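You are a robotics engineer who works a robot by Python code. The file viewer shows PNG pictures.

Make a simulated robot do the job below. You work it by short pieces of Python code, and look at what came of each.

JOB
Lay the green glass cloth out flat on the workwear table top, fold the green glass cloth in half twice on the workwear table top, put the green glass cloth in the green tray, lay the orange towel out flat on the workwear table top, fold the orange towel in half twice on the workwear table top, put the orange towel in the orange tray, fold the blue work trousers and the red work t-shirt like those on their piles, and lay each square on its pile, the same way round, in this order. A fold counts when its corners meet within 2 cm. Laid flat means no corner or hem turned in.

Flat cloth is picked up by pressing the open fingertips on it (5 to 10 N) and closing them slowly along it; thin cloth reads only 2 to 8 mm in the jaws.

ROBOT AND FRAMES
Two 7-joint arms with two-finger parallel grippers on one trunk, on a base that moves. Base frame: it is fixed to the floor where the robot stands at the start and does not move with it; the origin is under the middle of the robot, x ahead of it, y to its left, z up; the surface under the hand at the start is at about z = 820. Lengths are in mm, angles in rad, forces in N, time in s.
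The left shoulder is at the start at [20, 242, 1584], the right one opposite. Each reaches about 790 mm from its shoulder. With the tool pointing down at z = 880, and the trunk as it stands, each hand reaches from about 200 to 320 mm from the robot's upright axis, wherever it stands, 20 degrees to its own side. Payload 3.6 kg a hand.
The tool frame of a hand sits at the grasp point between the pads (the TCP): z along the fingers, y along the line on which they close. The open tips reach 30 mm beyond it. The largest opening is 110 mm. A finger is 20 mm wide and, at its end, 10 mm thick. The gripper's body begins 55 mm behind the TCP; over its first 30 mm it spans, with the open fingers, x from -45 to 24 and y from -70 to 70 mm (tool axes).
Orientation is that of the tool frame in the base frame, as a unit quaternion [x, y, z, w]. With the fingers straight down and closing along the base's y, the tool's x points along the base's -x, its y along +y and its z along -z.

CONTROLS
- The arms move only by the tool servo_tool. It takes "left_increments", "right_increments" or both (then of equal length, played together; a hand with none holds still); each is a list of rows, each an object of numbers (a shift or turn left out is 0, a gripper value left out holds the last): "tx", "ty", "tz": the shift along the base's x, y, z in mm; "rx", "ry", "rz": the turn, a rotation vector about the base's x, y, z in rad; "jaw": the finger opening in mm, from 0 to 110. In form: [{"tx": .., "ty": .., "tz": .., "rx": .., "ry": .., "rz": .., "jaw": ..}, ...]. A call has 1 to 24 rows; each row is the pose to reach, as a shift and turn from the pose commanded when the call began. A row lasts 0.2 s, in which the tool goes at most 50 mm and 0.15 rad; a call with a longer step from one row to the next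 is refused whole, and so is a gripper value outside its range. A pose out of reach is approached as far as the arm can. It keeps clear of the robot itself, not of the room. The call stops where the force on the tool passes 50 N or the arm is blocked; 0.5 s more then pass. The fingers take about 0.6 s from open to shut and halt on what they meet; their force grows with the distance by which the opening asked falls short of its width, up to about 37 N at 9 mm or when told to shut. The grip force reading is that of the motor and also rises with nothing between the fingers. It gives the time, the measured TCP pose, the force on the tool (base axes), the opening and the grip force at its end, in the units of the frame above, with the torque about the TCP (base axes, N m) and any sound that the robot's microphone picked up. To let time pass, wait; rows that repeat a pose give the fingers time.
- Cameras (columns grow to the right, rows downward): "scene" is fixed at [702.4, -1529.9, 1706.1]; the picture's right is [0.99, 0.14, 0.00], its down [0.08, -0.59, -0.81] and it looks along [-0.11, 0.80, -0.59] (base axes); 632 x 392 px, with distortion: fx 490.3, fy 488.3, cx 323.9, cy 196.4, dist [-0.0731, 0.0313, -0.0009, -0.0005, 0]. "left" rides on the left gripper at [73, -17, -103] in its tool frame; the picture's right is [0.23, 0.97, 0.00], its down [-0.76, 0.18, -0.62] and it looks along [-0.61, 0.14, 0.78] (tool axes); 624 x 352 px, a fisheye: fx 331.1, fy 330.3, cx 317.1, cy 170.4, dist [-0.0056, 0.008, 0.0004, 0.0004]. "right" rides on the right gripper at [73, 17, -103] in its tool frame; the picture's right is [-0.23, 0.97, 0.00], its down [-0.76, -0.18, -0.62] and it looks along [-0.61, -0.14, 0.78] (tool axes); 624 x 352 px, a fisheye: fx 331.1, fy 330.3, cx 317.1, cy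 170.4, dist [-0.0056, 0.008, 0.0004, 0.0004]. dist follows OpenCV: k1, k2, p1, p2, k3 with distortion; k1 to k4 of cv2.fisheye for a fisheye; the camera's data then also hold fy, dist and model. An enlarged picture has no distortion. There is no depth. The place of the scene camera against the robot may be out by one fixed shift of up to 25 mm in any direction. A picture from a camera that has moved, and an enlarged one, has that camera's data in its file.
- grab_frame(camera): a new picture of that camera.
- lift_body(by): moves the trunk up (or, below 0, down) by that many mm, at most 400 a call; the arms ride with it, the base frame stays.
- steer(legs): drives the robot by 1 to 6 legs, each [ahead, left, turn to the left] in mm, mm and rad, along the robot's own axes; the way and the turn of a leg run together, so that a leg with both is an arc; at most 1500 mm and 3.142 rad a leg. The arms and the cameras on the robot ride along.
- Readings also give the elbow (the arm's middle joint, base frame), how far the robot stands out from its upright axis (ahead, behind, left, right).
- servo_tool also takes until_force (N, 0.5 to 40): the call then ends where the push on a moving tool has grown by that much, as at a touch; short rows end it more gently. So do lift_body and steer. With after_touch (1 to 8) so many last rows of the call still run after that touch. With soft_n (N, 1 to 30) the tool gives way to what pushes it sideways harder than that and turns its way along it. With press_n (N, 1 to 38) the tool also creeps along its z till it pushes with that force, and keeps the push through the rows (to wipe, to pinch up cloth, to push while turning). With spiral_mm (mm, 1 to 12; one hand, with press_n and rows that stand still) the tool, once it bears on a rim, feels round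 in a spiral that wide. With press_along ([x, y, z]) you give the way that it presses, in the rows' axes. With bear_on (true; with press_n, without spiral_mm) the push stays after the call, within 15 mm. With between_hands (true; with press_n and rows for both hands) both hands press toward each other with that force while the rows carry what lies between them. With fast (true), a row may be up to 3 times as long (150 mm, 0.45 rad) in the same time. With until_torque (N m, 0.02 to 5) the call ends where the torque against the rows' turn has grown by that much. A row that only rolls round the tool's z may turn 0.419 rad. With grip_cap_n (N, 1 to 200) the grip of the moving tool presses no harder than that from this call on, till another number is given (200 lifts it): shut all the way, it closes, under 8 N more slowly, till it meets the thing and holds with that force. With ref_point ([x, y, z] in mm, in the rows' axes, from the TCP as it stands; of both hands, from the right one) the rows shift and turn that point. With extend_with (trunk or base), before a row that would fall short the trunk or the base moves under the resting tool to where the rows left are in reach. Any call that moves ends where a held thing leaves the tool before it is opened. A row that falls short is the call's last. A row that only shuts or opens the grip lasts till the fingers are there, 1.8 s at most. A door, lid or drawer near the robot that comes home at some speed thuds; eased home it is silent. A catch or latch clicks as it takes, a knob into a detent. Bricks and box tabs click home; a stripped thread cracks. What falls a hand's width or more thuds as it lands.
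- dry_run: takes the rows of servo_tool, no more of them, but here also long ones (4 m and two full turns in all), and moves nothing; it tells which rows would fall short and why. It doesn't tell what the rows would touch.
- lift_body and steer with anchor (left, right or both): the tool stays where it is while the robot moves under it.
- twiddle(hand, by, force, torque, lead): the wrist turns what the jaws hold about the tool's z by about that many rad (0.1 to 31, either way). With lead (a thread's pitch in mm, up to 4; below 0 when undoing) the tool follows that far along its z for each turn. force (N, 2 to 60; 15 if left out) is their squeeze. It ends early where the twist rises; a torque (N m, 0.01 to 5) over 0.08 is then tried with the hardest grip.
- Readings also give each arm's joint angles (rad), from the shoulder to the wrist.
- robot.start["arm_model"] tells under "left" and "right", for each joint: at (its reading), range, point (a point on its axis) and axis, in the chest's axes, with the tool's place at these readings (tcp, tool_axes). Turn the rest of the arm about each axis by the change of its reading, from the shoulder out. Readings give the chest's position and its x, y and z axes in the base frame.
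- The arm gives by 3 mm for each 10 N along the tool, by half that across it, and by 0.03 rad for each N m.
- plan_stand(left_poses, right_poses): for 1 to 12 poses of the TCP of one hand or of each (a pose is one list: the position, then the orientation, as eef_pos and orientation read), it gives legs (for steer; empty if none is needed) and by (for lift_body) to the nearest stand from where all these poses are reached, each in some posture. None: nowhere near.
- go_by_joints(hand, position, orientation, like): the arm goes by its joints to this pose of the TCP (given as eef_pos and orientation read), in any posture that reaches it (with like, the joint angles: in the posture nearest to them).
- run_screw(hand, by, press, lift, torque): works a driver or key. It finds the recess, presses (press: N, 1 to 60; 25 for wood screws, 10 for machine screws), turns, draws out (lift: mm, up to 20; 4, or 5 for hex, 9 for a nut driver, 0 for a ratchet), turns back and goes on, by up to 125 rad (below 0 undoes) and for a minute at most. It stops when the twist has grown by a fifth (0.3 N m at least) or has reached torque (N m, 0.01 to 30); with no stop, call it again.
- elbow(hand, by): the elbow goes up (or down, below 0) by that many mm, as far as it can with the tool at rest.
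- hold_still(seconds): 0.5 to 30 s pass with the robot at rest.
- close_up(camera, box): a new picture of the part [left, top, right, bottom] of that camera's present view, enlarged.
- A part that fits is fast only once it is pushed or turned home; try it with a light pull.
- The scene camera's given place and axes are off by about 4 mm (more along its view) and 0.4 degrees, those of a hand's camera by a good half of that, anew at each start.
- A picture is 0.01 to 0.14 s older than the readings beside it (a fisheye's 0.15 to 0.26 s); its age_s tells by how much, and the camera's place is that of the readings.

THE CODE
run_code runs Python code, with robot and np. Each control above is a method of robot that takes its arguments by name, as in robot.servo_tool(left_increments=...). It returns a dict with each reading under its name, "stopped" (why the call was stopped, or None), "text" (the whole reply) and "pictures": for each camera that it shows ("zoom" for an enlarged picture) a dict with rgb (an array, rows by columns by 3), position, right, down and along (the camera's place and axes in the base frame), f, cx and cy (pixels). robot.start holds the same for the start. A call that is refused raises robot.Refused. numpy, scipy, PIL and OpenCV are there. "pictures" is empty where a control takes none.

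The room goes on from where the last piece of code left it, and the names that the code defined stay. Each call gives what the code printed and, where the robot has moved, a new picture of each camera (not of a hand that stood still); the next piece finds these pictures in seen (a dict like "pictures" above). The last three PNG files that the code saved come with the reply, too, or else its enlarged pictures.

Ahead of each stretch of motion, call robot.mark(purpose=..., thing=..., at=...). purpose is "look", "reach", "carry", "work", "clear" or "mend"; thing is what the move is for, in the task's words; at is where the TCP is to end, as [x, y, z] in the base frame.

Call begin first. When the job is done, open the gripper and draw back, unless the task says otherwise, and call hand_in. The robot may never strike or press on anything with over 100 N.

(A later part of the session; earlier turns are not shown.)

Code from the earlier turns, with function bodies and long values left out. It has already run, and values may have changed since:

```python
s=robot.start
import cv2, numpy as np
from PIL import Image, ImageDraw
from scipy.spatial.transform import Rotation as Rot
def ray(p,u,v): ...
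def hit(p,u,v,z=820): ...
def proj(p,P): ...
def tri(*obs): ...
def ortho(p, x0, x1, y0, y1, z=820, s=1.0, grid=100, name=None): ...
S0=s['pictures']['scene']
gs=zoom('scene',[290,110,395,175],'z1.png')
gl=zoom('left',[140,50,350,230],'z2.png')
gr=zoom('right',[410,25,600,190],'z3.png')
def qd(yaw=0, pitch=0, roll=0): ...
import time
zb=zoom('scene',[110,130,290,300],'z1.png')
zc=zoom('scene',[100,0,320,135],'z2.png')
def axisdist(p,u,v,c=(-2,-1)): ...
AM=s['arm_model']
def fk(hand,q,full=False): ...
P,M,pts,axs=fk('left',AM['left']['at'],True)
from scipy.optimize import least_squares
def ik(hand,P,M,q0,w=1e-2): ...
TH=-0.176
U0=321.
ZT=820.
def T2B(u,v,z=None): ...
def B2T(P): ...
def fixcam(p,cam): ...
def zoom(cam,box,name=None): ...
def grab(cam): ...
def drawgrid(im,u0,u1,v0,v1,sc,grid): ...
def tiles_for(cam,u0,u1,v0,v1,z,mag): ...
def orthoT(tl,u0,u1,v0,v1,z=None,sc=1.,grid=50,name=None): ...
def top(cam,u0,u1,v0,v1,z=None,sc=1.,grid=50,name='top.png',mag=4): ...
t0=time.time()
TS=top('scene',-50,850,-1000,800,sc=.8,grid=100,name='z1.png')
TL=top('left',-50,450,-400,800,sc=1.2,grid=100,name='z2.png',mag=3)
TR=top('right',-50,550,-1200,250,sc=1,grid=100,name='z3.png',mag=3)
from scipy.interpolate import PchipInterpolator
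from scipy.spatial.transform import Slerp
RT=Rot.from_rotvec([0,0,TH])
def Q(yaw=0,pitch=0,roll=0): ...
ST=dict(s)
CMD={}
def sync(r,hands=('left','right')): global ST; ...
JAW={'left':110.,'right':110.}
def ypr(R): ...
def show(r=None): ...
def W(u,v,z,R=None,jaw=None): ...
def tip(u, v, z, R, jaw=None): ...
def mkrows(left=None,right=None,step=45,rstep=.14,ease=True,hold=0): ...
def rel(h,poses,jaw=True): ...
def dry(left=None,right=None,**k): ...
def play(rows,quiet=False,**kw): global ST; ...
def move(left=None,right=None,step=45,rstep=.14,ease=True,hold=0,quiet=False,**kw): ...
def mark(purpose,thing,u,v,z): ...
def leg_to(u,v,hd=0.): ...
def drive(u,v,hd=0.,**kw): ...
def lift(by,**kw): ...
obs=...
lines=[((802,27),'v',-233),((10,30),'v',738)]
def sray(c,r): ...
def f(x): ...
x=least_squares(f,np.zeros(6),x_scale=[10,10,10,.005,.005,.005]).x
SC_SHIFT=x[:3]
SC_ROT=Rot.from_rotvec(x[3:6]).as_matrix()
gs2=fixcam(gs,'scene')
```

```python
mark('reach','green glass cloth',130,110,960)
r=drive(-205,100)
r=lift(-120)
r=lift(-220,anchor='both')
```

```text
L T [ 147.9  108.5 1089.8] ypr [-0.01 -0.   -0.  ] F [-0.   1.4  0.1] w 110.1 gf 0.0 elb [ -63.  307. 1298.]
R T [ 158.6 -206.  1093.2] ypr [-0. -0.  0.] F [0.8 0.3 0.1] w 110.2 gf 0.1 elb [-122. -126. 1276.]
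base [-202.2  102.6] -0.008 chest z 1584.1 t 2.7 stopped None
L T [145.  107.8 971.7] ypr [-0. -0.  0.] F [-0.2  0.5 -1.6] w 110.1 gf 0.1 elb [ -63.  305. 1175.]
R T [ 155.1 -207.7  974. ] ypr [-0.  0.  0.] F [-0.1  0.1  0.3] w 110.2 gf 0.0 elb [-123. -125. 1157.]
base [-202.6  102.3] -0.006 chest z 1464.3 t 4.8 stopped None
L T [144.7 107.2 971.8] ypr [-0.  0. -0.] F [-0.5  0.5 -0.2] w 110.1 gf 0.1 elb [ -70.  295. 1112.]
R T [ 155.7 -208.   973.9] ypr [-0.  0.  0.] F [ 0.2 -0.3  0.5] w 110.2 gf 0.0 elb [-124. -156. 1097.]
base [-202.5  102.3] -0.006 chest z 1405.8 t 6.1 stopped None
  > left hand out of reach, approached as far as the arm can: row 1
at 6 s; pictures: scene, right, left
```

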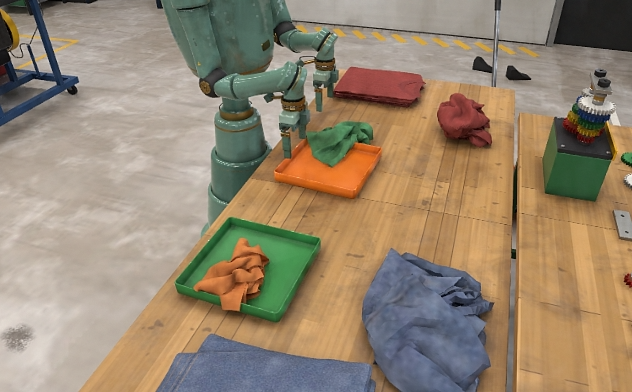

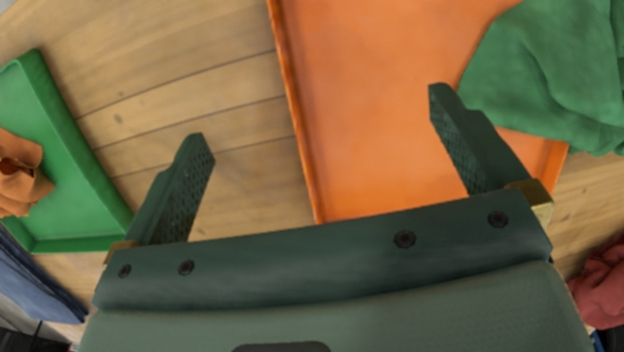

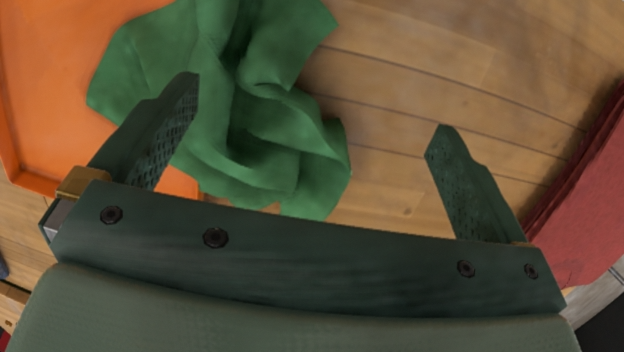

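```python
for h in('left','right'): print(h,ST[h+'_joint angles'])
print(np.array(AM['left']['range']).T)
def chest():
    return np.array(ST['chest position']),np.array(ST['chest axes']).T
def toC(P,R,dz=0):
    c,A=chest(); return A.T@(P-c-[0,0,dz]),A.T@R.as_matrix()
c,A=chest()
for h in('left','right'):
    P,M=fk(h,ST[h+'_joint angles']); print(A@P+c-ST[h+'_eef_pos'])
gl2=zoom('left',[70,0,370,230],'z1.png')
gr2=zoom('right',[400,0,624,190],'z2.png')
gs3=zoom('scene',[265,75,385,185],'z3.png')
```

```text
left [0.288, -0.099, -0.688, 1.576, 0.962, -2.335, 1.58]
right [0.108, 0.033, 0.185, 1.817, 2.21, 2.452, 2.012]
[[-1.15192 -0.40143 -2.56563  0.03491 -2.86234 -2.86234 -3.00197]
 [ 2.96706  2.56563  2.56563  2.51327  2.86234  2.86234  3.00197]]
[0.72205768 1.22988627 1.11292287]
[ 0.59918604 -0.17386335  1.1624198 ]
at 6 s; pictures: z1.png, z2.png, z3.png
```

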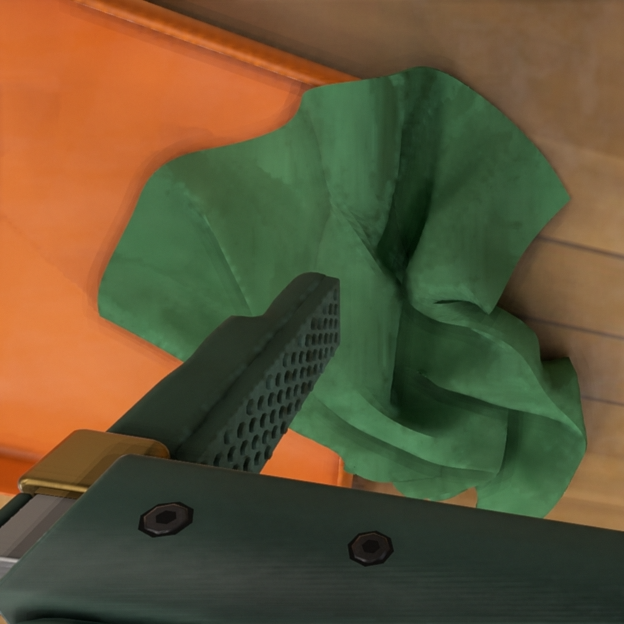

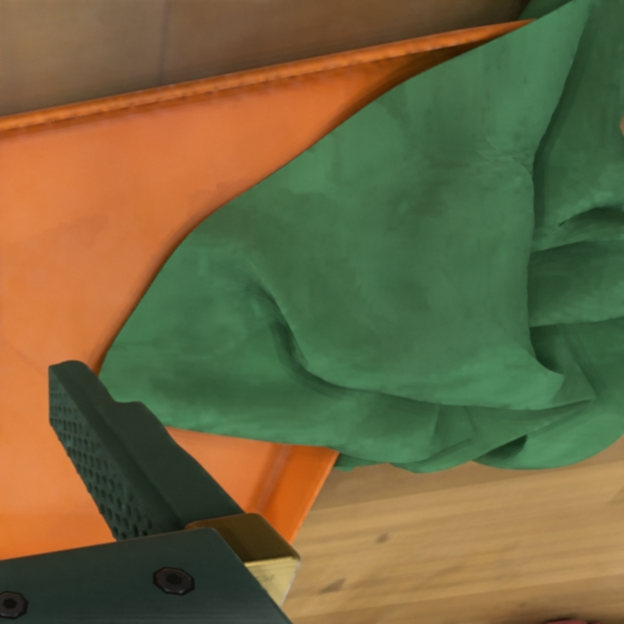

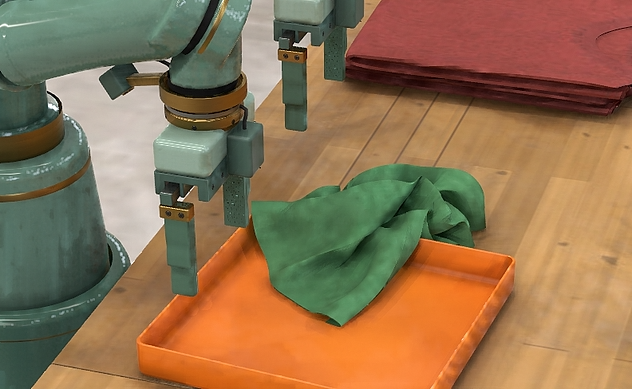

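```python
def finger_pts(h,r=None):
    r=r or ST; P=np.array(r[h+'_eef_pos']);R=Rot.from_quat(r[h+'_orientation']);w=r[h+'_grip_width']/2
    return np.array([P+R.apply([x,sg*y,30]) for sg in(-1,1) for x,y in((-10,w),(10,w),(10,w+10),(-10,w+10))])
def overlay(p,P,k=2,name='ov.png',closed=4):
    im=cv2.resize(p['rgb'],None,fx=k,fy=k,interpolation=cv2.INTER_CUBIC)
    uv=(proj(p,P)+.5)*k-.5
    for i in range(0,len(uv),closed):
        cv2.polylines(im,[np.round(uv[i:i+closed]).astype(np.int32)],True,(255,255,0),1)
    Image.fromarray(im).save(name)
FP=np.r_[finger_pts('left'),finger_pts('right')]
zf=zoom('scene',[270,75,375,170]); overlay(zf,FP,2,'z1.png')
overlay(grab('left'),finger_pts('left'),2,'z2.png'); overlay(grab('right'),finger_pts('right'),2,'z3.png')
for nm,o in [('A',[(gs3,340,326),(gl2,100,315)]),('B',[(gl,543,240),(gl2,570,197)]),('B',[(gr,451,221),(gl2,570,197)])]:
    X,e=tri(*o); print(nm,B2T(X).round(1),np.round(e,1))
print(B2T(hit(gl2,570,197,822)),B2T(hit(gl2,100,315,828)))
```

```text
A [ 238.  -105.   826.5] [0.4 0.4]
B [129.7 120.2 819.1] [1. 1.]
B [134.  121.4 813.2] [3.3 3.3]
[128.68187668 120.75344414 822.        ] [ 237.48075369 -103.77741621  828.        ]
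at 6 s; pictures: z1.png, z2.png, z3.png
```

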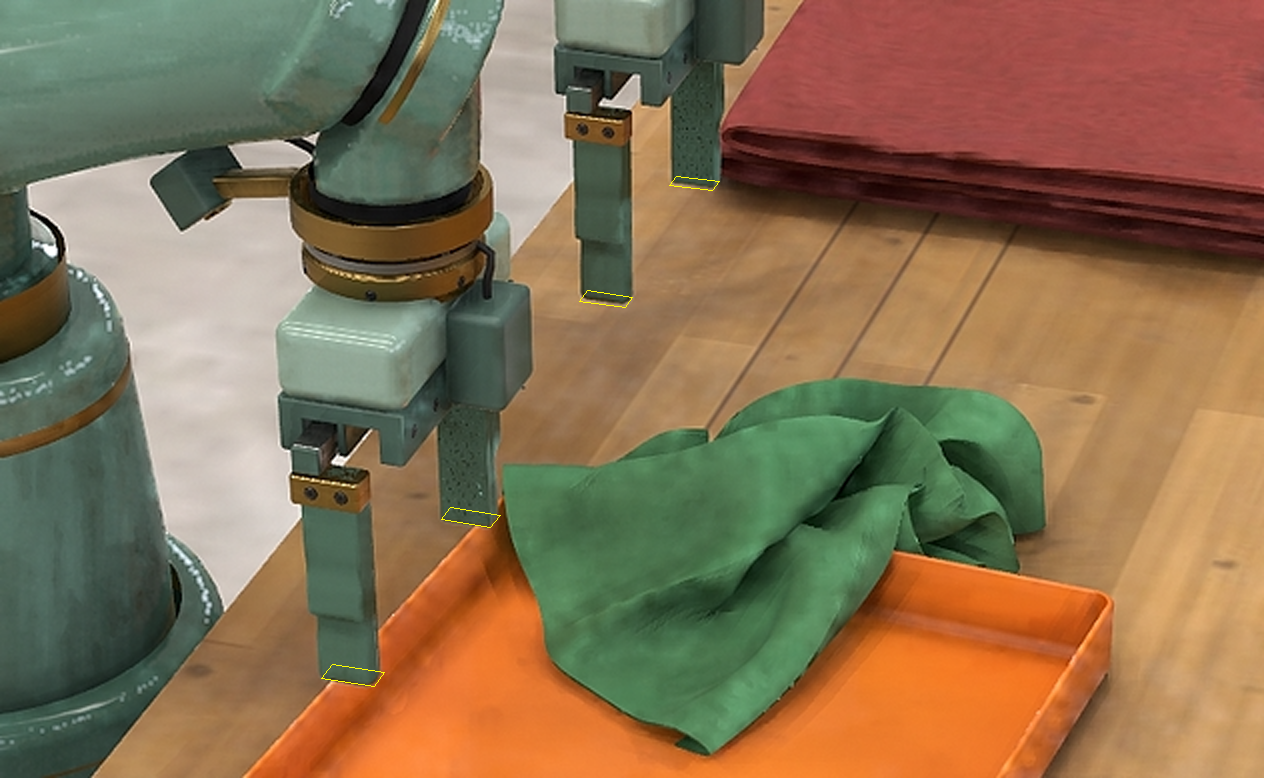

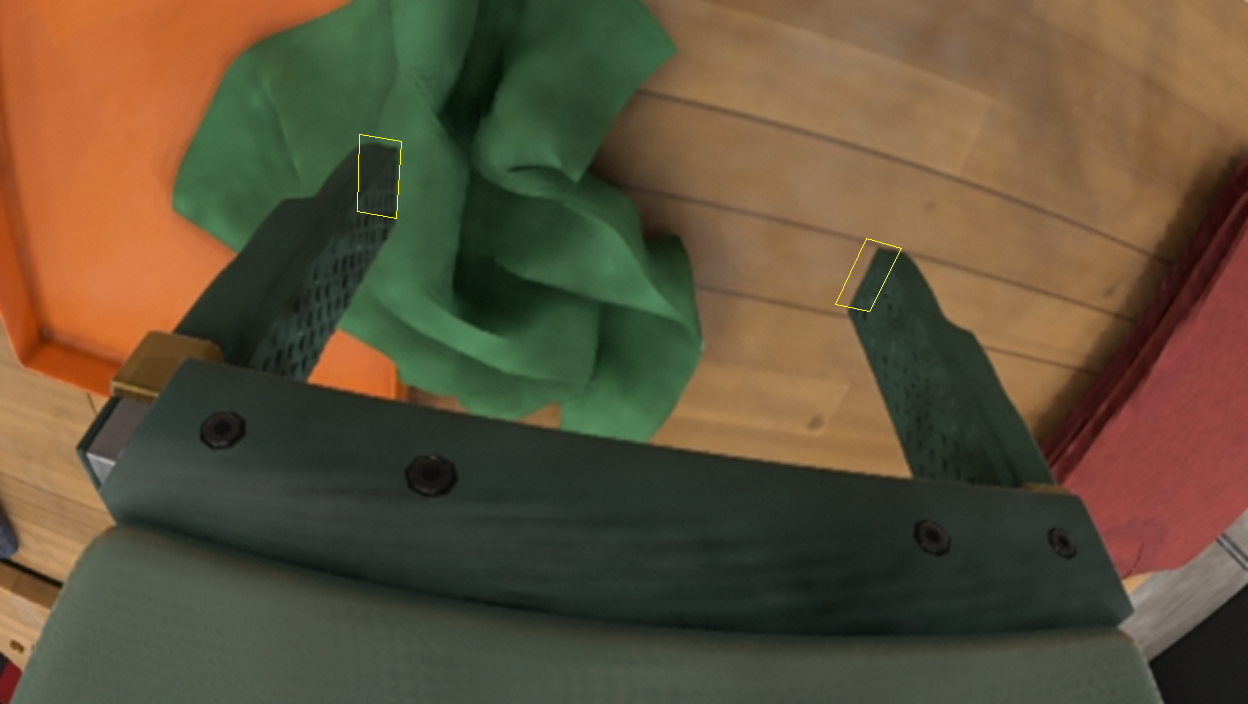

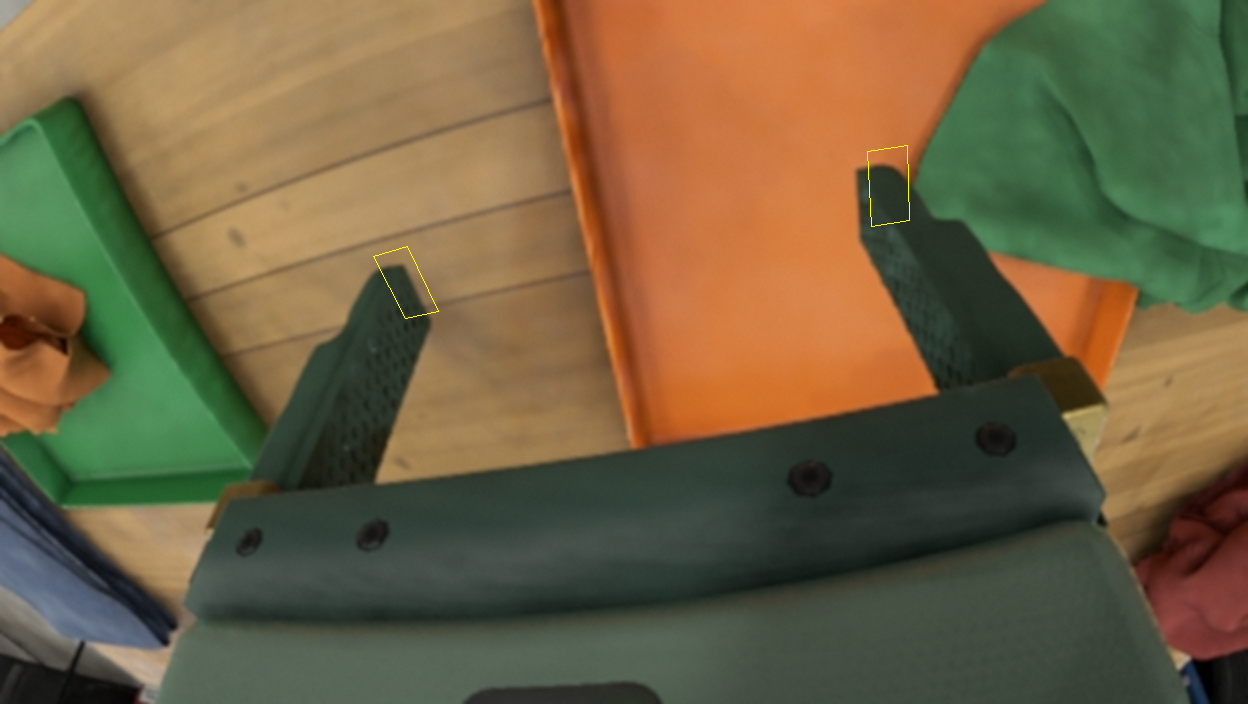

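```python
B=np.array([130.,120.5]);A_=np.array([238.,-105.])
pb=B+15*np.array([.39,-.92]); pa=A_+15*np.array([-.32,.95])
RL=Q(.40);RR=Q(.32)
wl=[tip(pb[0],pb[1]+6,880,RL,40),tip(*pb,838,RL,40)]
wr=[tip(pa[0],pa[1]-8,885,RR,40),tip(*pa,842,RR,40)]
dry(wl,wr)
```

```text
6 rows: every row is in reach
at 6 s; pictures: scene
```

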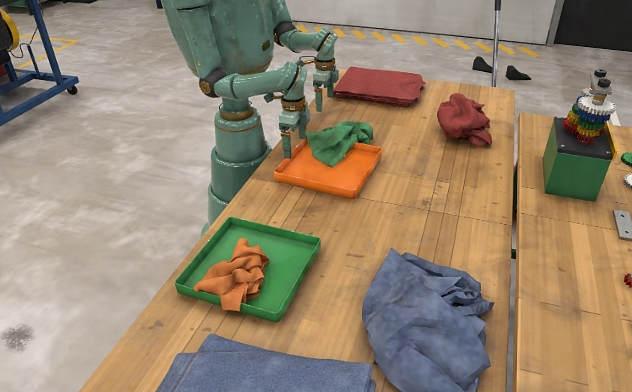

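```python
mark('reach','green glass cloth',*pb,852)
r=move(wl,wr,step=40)
a=zoom('left',[200,0,440,200],'z1.png');b=zoom('right',[190,0,430,200],'z2.png');c=zoom('scene',[285,100,385,180],'z3.png')
```

```text
L T [136.8 107.7 867.1] ypr [0.4  0.   0.01] F [0.3 0.2 1. ] w 39.8 gf 0.1 elb [ -74.  299. 1112.]
R T [236.6 -88.3 873.9] ypr [ 0.32 -0.01  0.  ] F [ 0.3 -0.  -0.5] w 39.9 gf 0.0 elb [ -47.  -92. 1126.]
base [-202.5  102.3] -0.006 chest z 1405.6 t 7.7 stopped None
  > left joints allow a turn about the tool's z of: [5.061, -0.175] | right joints allow a turn about the tool's z of: [0.0, -5.585]
at 8 s; pictures: scene, right, left, z1.png, z2.png, z3.png
```

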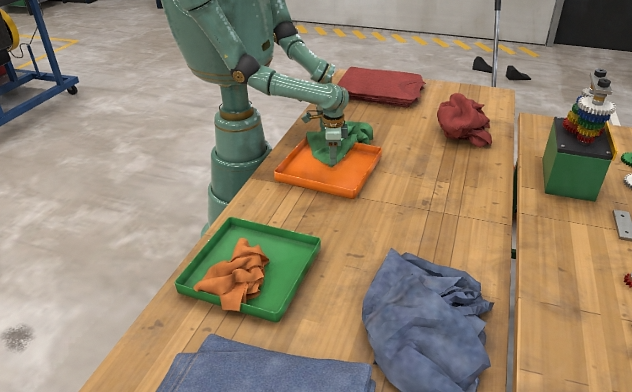

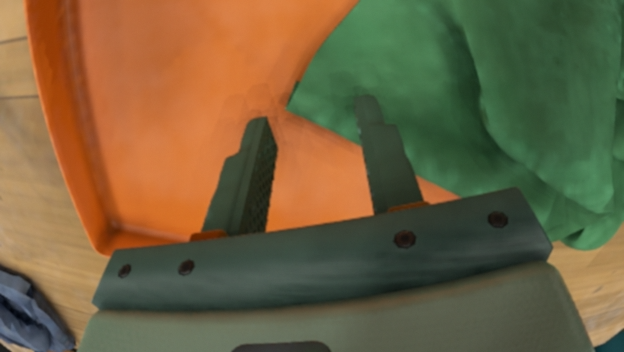

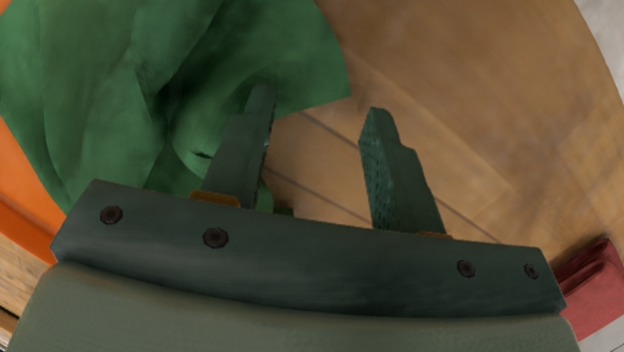

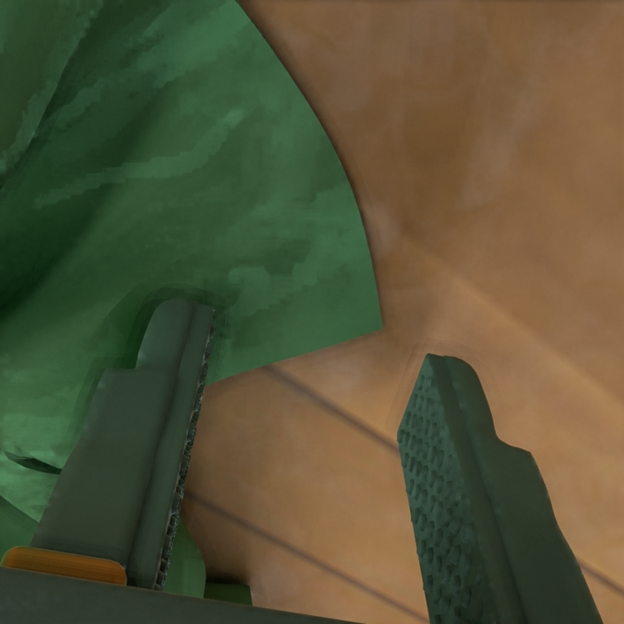

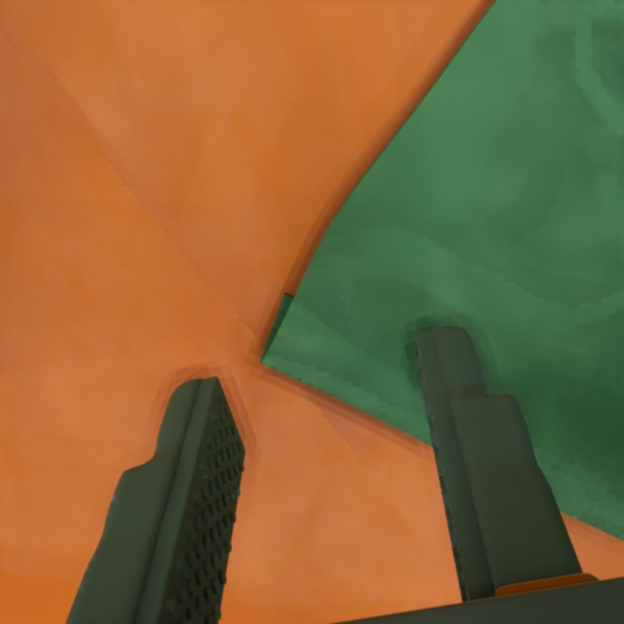

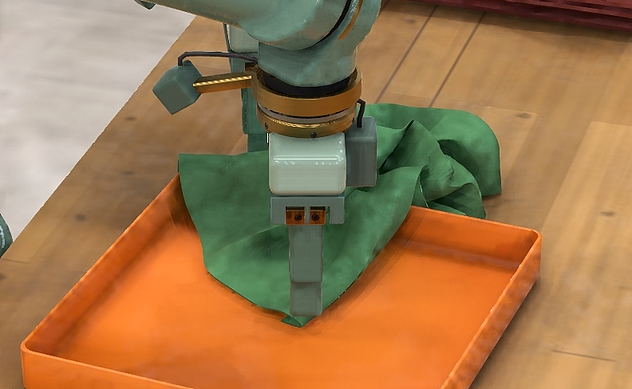

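```python
for h in('left','right'): print(h,ST[h+'_joint angles'])
def dryt(left=None,right=None,**k):
    rows=mkrows(left,right,**k); N=len(next(iter(rows.values())))
    idx=np.unique(np.linspace(0,N-1,min(N,24)).round().astype(int))
    r=robot.dry_run(**{h+'_increments':rel(h,[v[i] for i in idx],False) for h,v in rows.items()})
    print(len(idx),'rows:',r['text']); return r
dry=dryt
for y in(.8,1.2,-.4,-.8):
    print(y);dry([(None,Q(y),None)],None);dry(None,[(None,Q(y),None)])
```

```text
left [0.286, -0.08, -0.759, 1.236, 0.681, -1.796, 1.712]
right [0.358, -0.164, 0.08, 1.138, 2.412, 1.772, 2.265]
0.8
4 rows: every row is in reach
5 rows: every row is in reach
1.2
7 rows: every row is in reach
8 rows: every row is in reach
-0.4
7 rows: every row is in reach
7 rows: every row is in reach
-0.8
10 rows: every row is in reach
9 rows: right hand would fall short: row 7, 8, 9 (row 7: the arm would meet the robot's body; short by 0.0 mm and 0.175 rad; another posture of the arm reaches the last pose; with extend_with the robot looks for a place from which the rows are in reach)
at 8 s; pictures: scene
```

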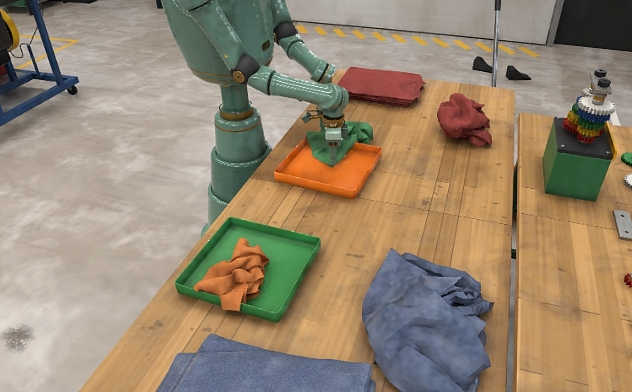

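```python
b=zoom('right',[265,50,385,170],'z2.png');c=zoom('scene',[315,150,355,175],'z3.png')
tl=top('right',170,320,-150,30,z=827,sc=4,grid=20,name='z1.png',mag=3)
```

```text
at 8 s; pictures: z2.png, z3.png, z1.png
```

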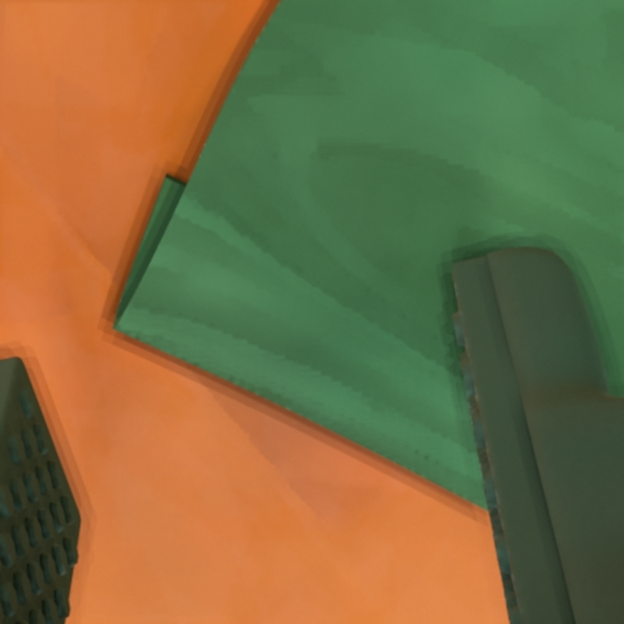

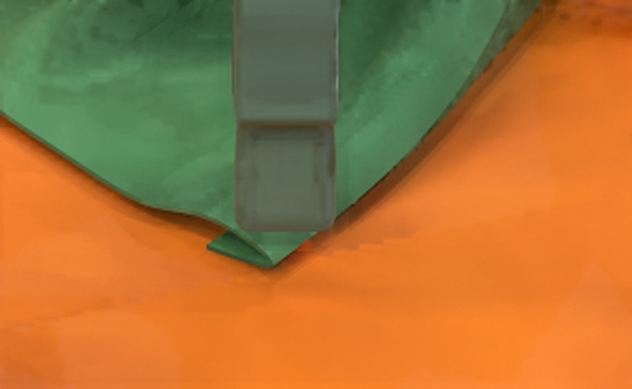

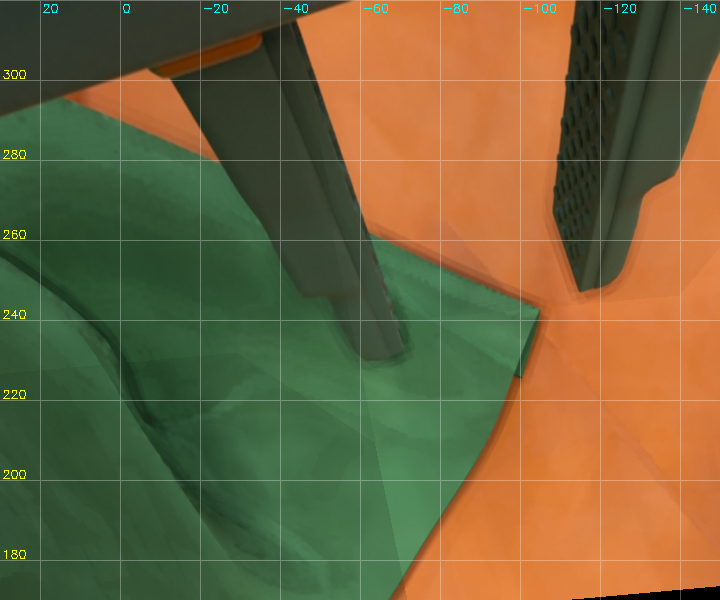

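```python
mark('work','green glass cloth',175,-84,857)
r=move(None,[tip(208,-82,838,RR,40)],quiet=True)
r=move(None,[tip(208,-82,818,RR,40)],step=5,ease=False,until_force=2.0)
```

```text
L T [136.6 107.7 867.3] ypr [0.4 0.  0. ] F [ 1.  -0.3 -0.7] w 39.8 gf 0.0 elb [ -74.  299. 1112.]
R T [208.  -81.4 855.9] ypr [ 0.32 -0.    0.  ] F [ 0.2 -0.3  1.5] w 39.9 gf 0.9 elb [ -72. -102. 1111.]
base [-202.5  102.3] -0.006 chest z 1405.9 t 9.9 stopped stopped in row 5 (right hand): the force on the tool changed by as much as was asked; the commanded pose now lies on the row's line, as far along as the tool got
  > right joints allow a turn about the tool's z of: [0.0, -5.585] | stopped in row 5 (right hand): the force on the tool changed by as much as was asked; the commanded pose now lies on the row's line, as far along as the tool got
at 10 s; pictures: scene, right
```

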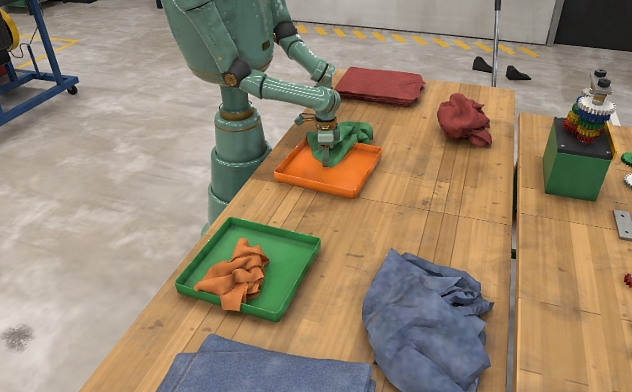

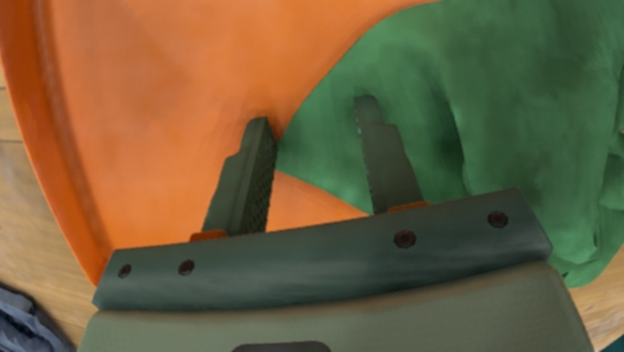

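```python
r=move(None,[tip(176,-80,826,RR,40)],step=8,ease=False,press_n=2.5)
tl=top('right',140,290,-150,30,z=827,sc=4,grid=20,name='z1.png',mag=3); c=zoom('scene',[305,140,355,175],'z3.png')
```

```text
L T [136.5 107.8 867.3] ypr [0.4 0.  0. ] F [ 0.1 -0.2 -0.5] w 39.8 gf 0.0 elb [ -74.  299. 1112.]
R T [176.4 -80.8 856.4] ypr [ 0.32  0.   -0.  ] F [0.2 0.6 3.6] w 39.9 gf 0.4 elb [-106. -103. 1099.]
base [-202.5  102.3] -0.006 chest z 1405.5 t 11.4 stopped None
  > right joints allow a turn about the tool's z of: [0.0, -5.585]
at 11 s; pictures: scene, right, z1.png, z3.png
```

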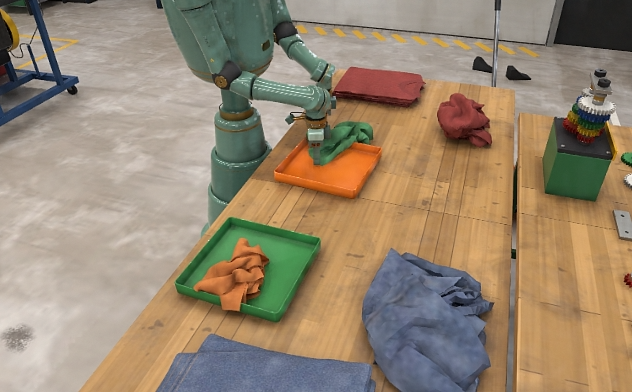

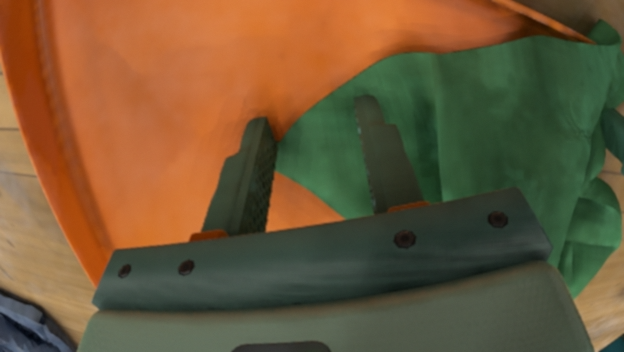

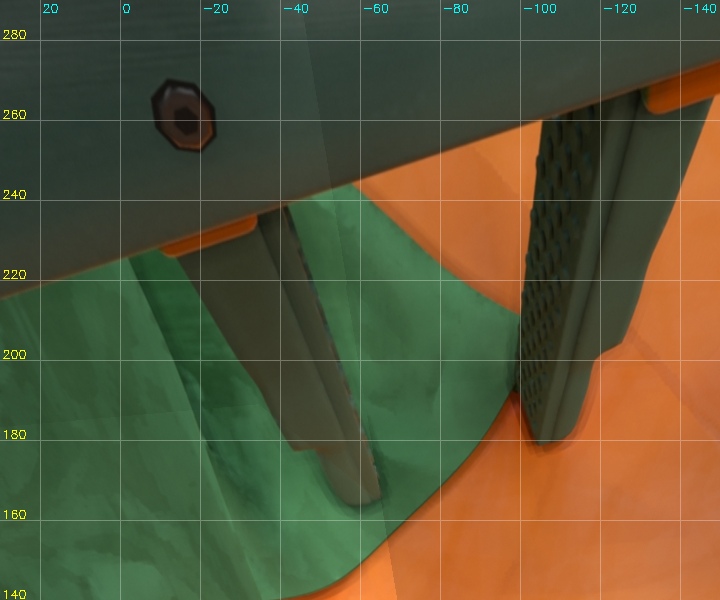

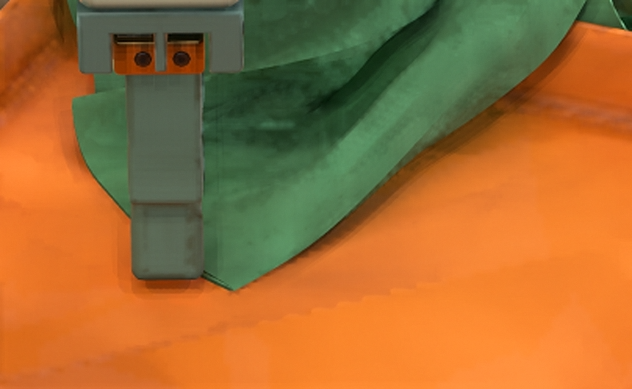

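```python
mark('reach','green glass cloth',135,107,851)
r=move([tip(135,107,814,RL,40)],None,step=5,ease=False,until_force=2.5)
def pinch(hands,n=6,press=6,pre=2,to=0,quiet=False,**kw):
    rows={}
    for h in hands:
        p,R=CMD[h]; js=[JAW[h]]*pre+list(np.linspace(JAW[h],to,n+1)[1:])+[to]
        rows[h]=[(p,R,float(j)) for j in js]
    return play(rows,quiet,press_n=press,**kw)
r=pinch(['left','right'])
a=zoom('left',[220,20,420,180],'z1.png');b=zoom('right',[210,20,410,180],'z2.png');c=zoom('scene',[290,110,365,175],'z3.png')
```

```text
L T [137.  109.1 851.4] ypr [0.4 0.  0. ] F [ 0.1 -0.9  0.5] w 39.8 gf 0.0 elb [ -71.  296. 1111.]
R T [176.9 -80.7 856.3] ypr [ 0.32 -0.    0.  ] F [ 0.2 -0.5  1.7] w 39.9 gf 0.1 elb [-106. -103. 1099.]
base [-202.5  102.3] -0.006 chest z 1405.4 t 13.0 stopped stopped in row 5 (left hand): the force on the tool changed by as much as was asked; the commanded pose now lies on the row's line, as far along as the tool got
  > left joints allow a turn about the tool's z of: [5.061, -0.175] | stopped in row 5 (left hand): the force on the tool changed by as much as was asked; the commanded pose now lies on the row's line, as far along as the tool got
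L T [137.4 106.8 850.9] ypr [ 0.4  0.  -0. ] F [-0.4 -1.8  5.1] w 2.2 gf 33.6 elb [ -68.  298. 1112.]
R T [177.6 -80.1 855.7] ypr [0.32 0.   0.  ] F [0.4 0.5 5.4] w 7.9 gf 4.7 elb [-104.  -99. 1100.]
base [-202.6  102.3] -0.006 chest z 1404.4 t 25.5 stopped None
  > left joints allow a turn about the tool's z of: [5.061, -0.175] | right joints allow a turn about the tool's z of: [0.0, -5.585]
at 26 s; pictures: scene, right, left, z1.png, z2.png, z3.png
```

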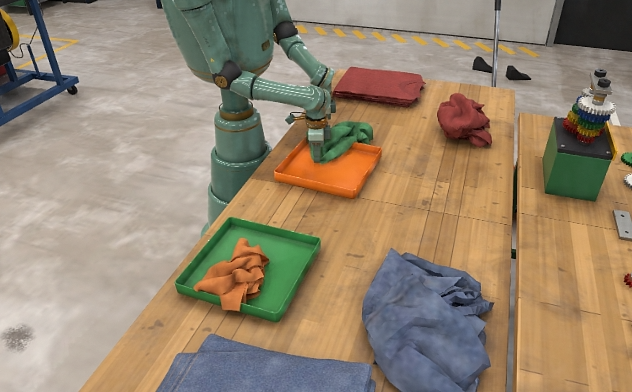

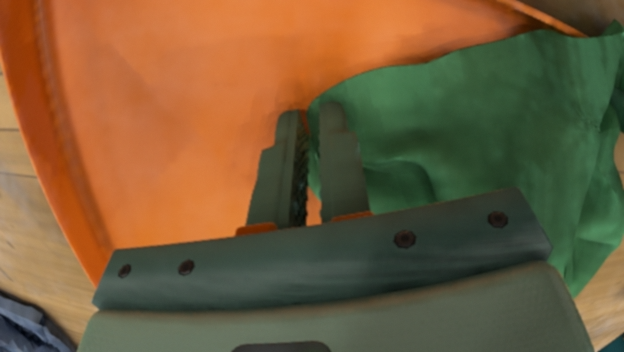

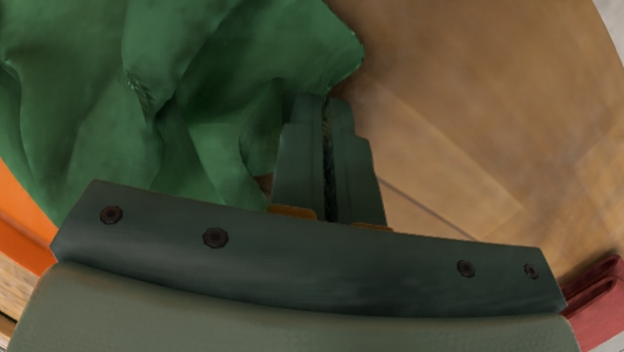

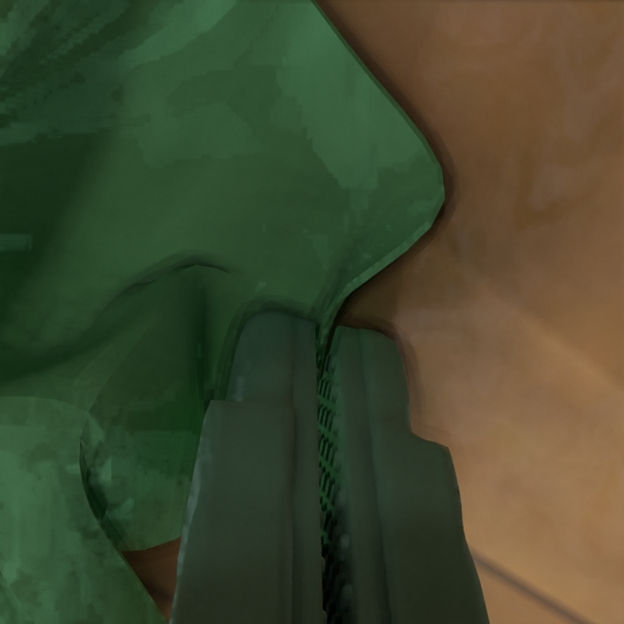

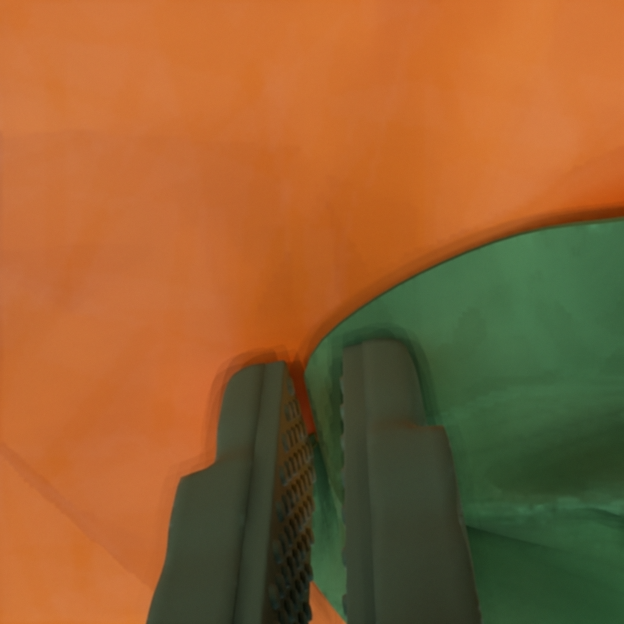

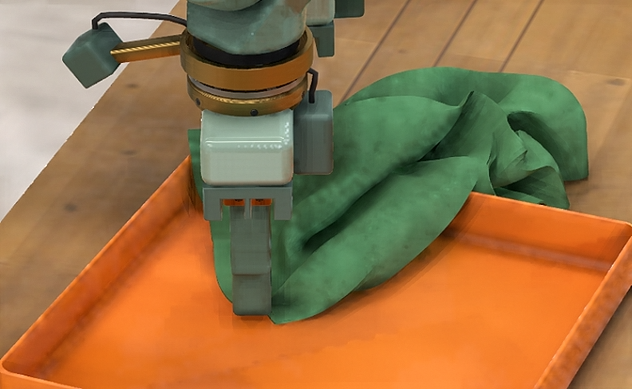

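```python
print(r['text'])
r=robot.servo_tool(right_increments=[{'jaw':0.0}]); sync(r); show(r)
b=zoom('right',[250,50,370,170],'z2.png')
```

```text
time_s: 25.5
left_eef_pos: [470.0, 24.9, 850.9]
left_orientation: [-0.113, 0.994, -0.001, 0.002]
left_force: [-0.7, -1.7, 5.1]
left_mean force: [-0.11, -0.22, 5.9]
left_wrist_torque: [-0.02, -0.01, 0.04]
left_grip_width: 2.2
left_gripper_force: 33.6
left_joint angles: [0.295, -0.082, -0.775, 1.173, 0.649, -1.709, 1.681]
left_elbow: [301.3, 248.9, 1112.2]
right_eef_pos: [476.9, -166.2, 855.7]
right_orientation: [-0.071, 0.997, 0.002, 0.0]
right_force: [0.5, 0.4, 5.4]
right_mean force: [0.16, -0.11, 5.81]
right_wrist_torque: [0.06, 0.0, 0.01]
right_grip_width: 7.9
right_gripper_force: 4.7
right_joint angles: [0.157, -0.122, -0.035, 1.34, 2.473, 1.787, 2.325]
right_elbow: [196.0, -135.8, 1099.9]
left joints allow a turn about the tool's z of: [5.061, -0.175]
right joints allow a turn about the tool's z of: [0.0, -5.585]
trunk travel left (down, up): [-518.0, 245.0]
robot x, y, heading: [134.5, 80.0, -0.182]
stands out: [437.0, 312.0, 303.0, 301.0]
chest position: [142.4, 77.6, 1404.4]
chest axes: [[0.9835, -0.1794, -0.0222], [0.1794, 0.9838, -0.0001], [0.0218, -0.0039, 0.9998]]
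L T [137.4 106.8 850.9] ypr [ 0.4  0.  -0. ] F [-0.9 -0.8  5.2] w 2.2 gf 33.8 elb [ -68.  298. 1112.]
R T [177.6 -80.1 855.7] ypr [0.32 0.   0.  ] F [-0.   0.7  6.3] w 7.9 gf 4.5 elb [-104.  -99. 1100.]
base [-202.6  102.3] -0.006 chest z 1404.4 t 25.8 stopped None
  > right joints allow a turn about the tool's z of: [0.0, -5.585]
at 26 s; pictures: scene, z2.png
```

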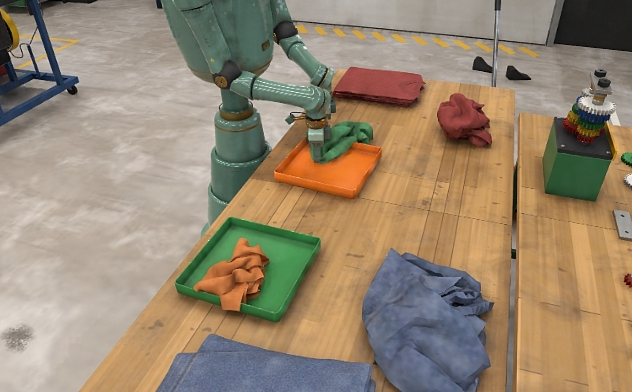

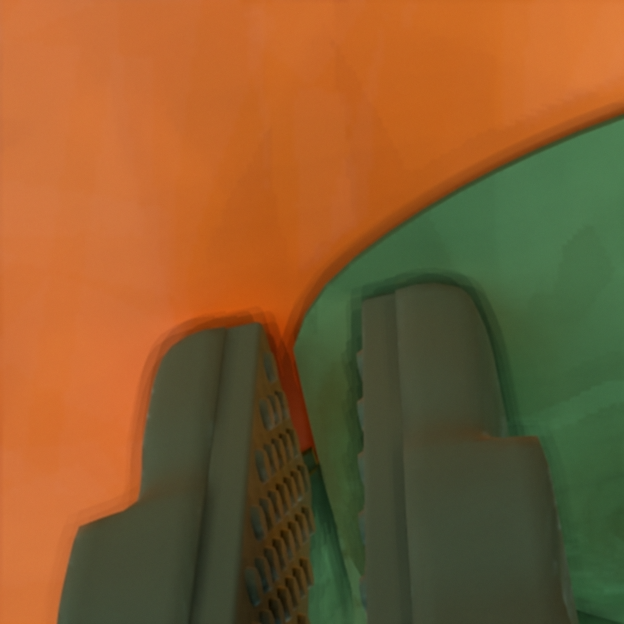

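```python
r=robot.servo_tool(right_increments=[{'jaw':11.0},{'jaw':0.0}]); sync(r); show(r)
b=zoom('right',[250,50,370,170],'z2.png');c=zoom('scene',[295,135,345,170],'z3.png')
```

```text
L T [137.5 106.7 850.9] ypr [ 0.4  0.  -0. ] F [ 0.1 -0.1  5.2] w 2.2 gf 33.5 elb [ -68.  298. 1112.]
R T [178.1 -80.3 856.2] ypr [0.32 0.   0.01] F [ 0.2 -0.1  0.9] w 2.3 gf 8.7 elb [-104.  -99. 1100.]
base [-202.6  102.3] -0.006 chest z 1404.4 t 32.2 stopped None
  > right joints allow a turn about the tool's z of: [0.0, -5.585]
at 32 s; pictures: scene, right, z2.png, z3.png
```

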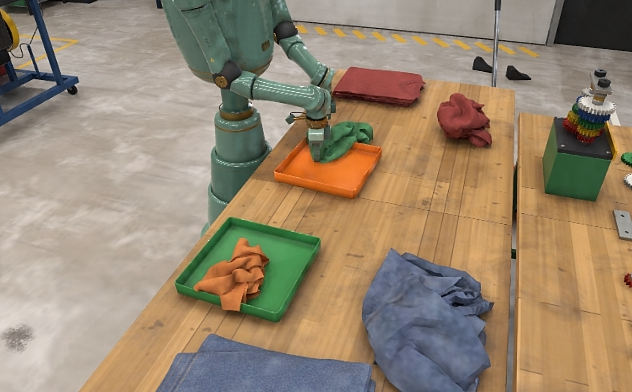

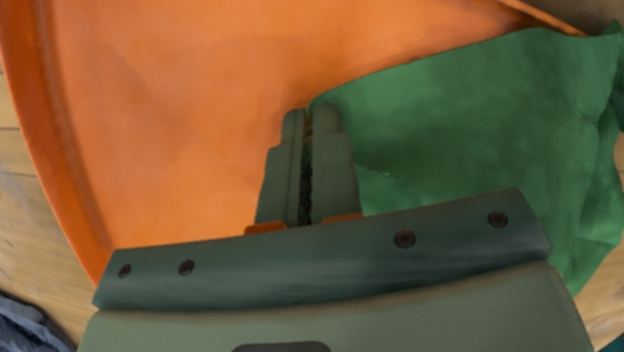

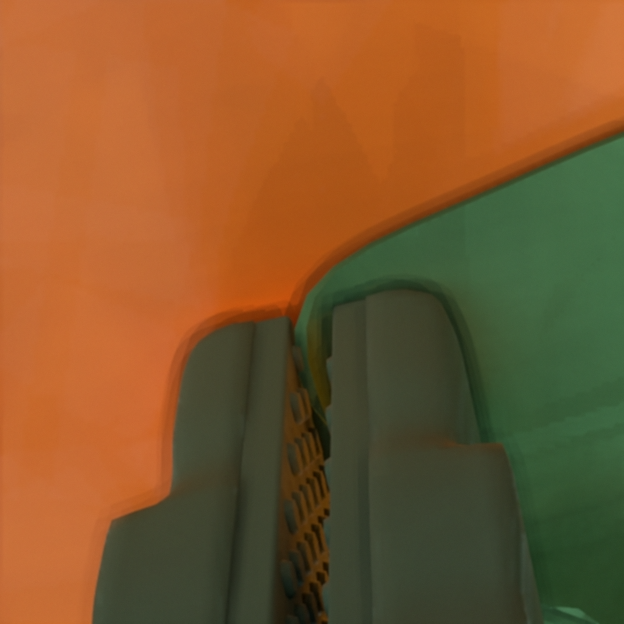

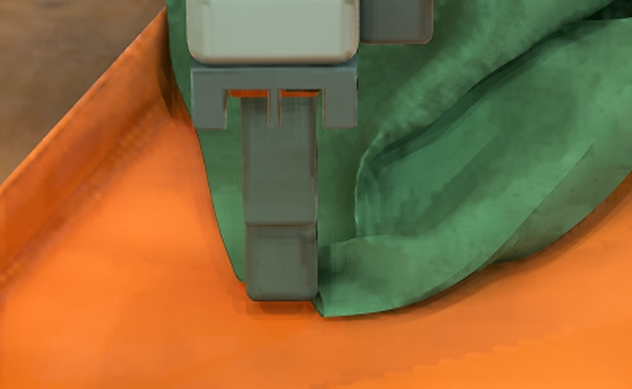

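```python
wl=[tip(140,108,880,RL),tip(200,165,1050,Q(.45,.2)),tip(270,208,1190,Q(.5,.45))]
wr=[tip(180,-78,885,RR),tip(215,-45,1050,Q(.05,.2)),tip(270,-4,1190,Q(-.25,.45))]
d=dry(wl,wr)
if 'every row' in d['text']:
    mark('carry','green glass cloth',260,208,1215)
    r=move(wl,wr,step=35)
    c=zoom('scene',[270,0,420,140],'z3.png')
```

```text
10 rows: right hand would fall short: row 10 (row 10: joint 6, 7 at its end (1 is at the shoulder); short by 26.0 mm and 0.07 rad; another posture of the arm reaches the last pose; with extend_with the robot looks for a place from which the rows are in reach)
at 32 s; pictures: scene
```

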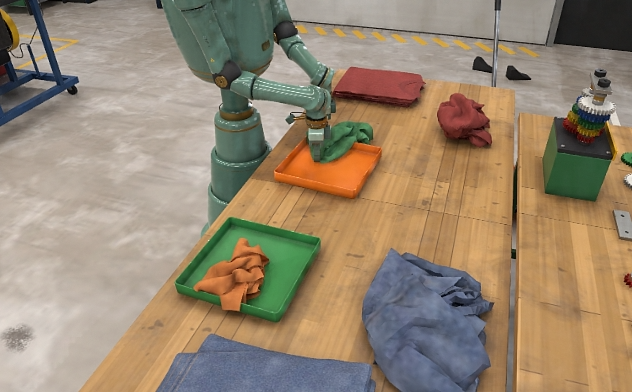

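```python
def ok(left=None,right=None,v=True,**k):
    rows=mkrows(left,right,**k); N=len(next(iter(rows.values())))
    idx=np.unique(np.linspace(0,N-1,min(N,24)).round().astype(int))
    r=robot.dry_run(**{h+'_increments':rel(h,[x[i] for i in idx],False) for h,x in rows.items()})
    g='every row is in reach' in r['text']
    if v and not g: print(len(idx),'rows:',r['text'])
    return g
for pit,yr in((.7,-.2),(.7,0),(.9,0),(.7,.2)):
    wl=[tip(140,108,880,RL),tip(205,165,1050,Q(.4,pit*.5)),tip(290,208,1185,Q(.4,pit))]
    wr=[tip(180,-78,885,RR),tip(220,-45,1050,Q(.15,pit*.5)),tip(290,-4,1185,Q(yr,pit))]
    if ok(wl,wr):
        print(pit,yr)
        mark('carry','green glass cloth',270,200,1208)
        r=move(wl,wr,step=35)
        c=zoom('scene',[270,0,440,150],'z3.png'); break
```

```text
0.7 -0.2
L T [ 271.1  201.2 1207. ] ypr [0.4  0.7  0.01] F [0.4 0.1 0.1] w 1.7 gf 33.0 elb [   8.  292. 1148.]
R T [2.7060e+02 3.0000e-01 1.2081e+03] ypr [-0.2  0.7 -0. ] F [-0.4 -1.  -0.1] w 2.3 gf 8.7 elb [ -22.  -66. 1141.]
base [-202.6  102.3] -0.006 chest z 1404.6 t 35.3 stopped None
  > left joints allow a turn about the tool's z of: [5.061, -0.524] | right joints allow a turn about the tool's z of: [0.0, -6.283]
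at 36 s; pictures: scene, right, left, z3.png
```

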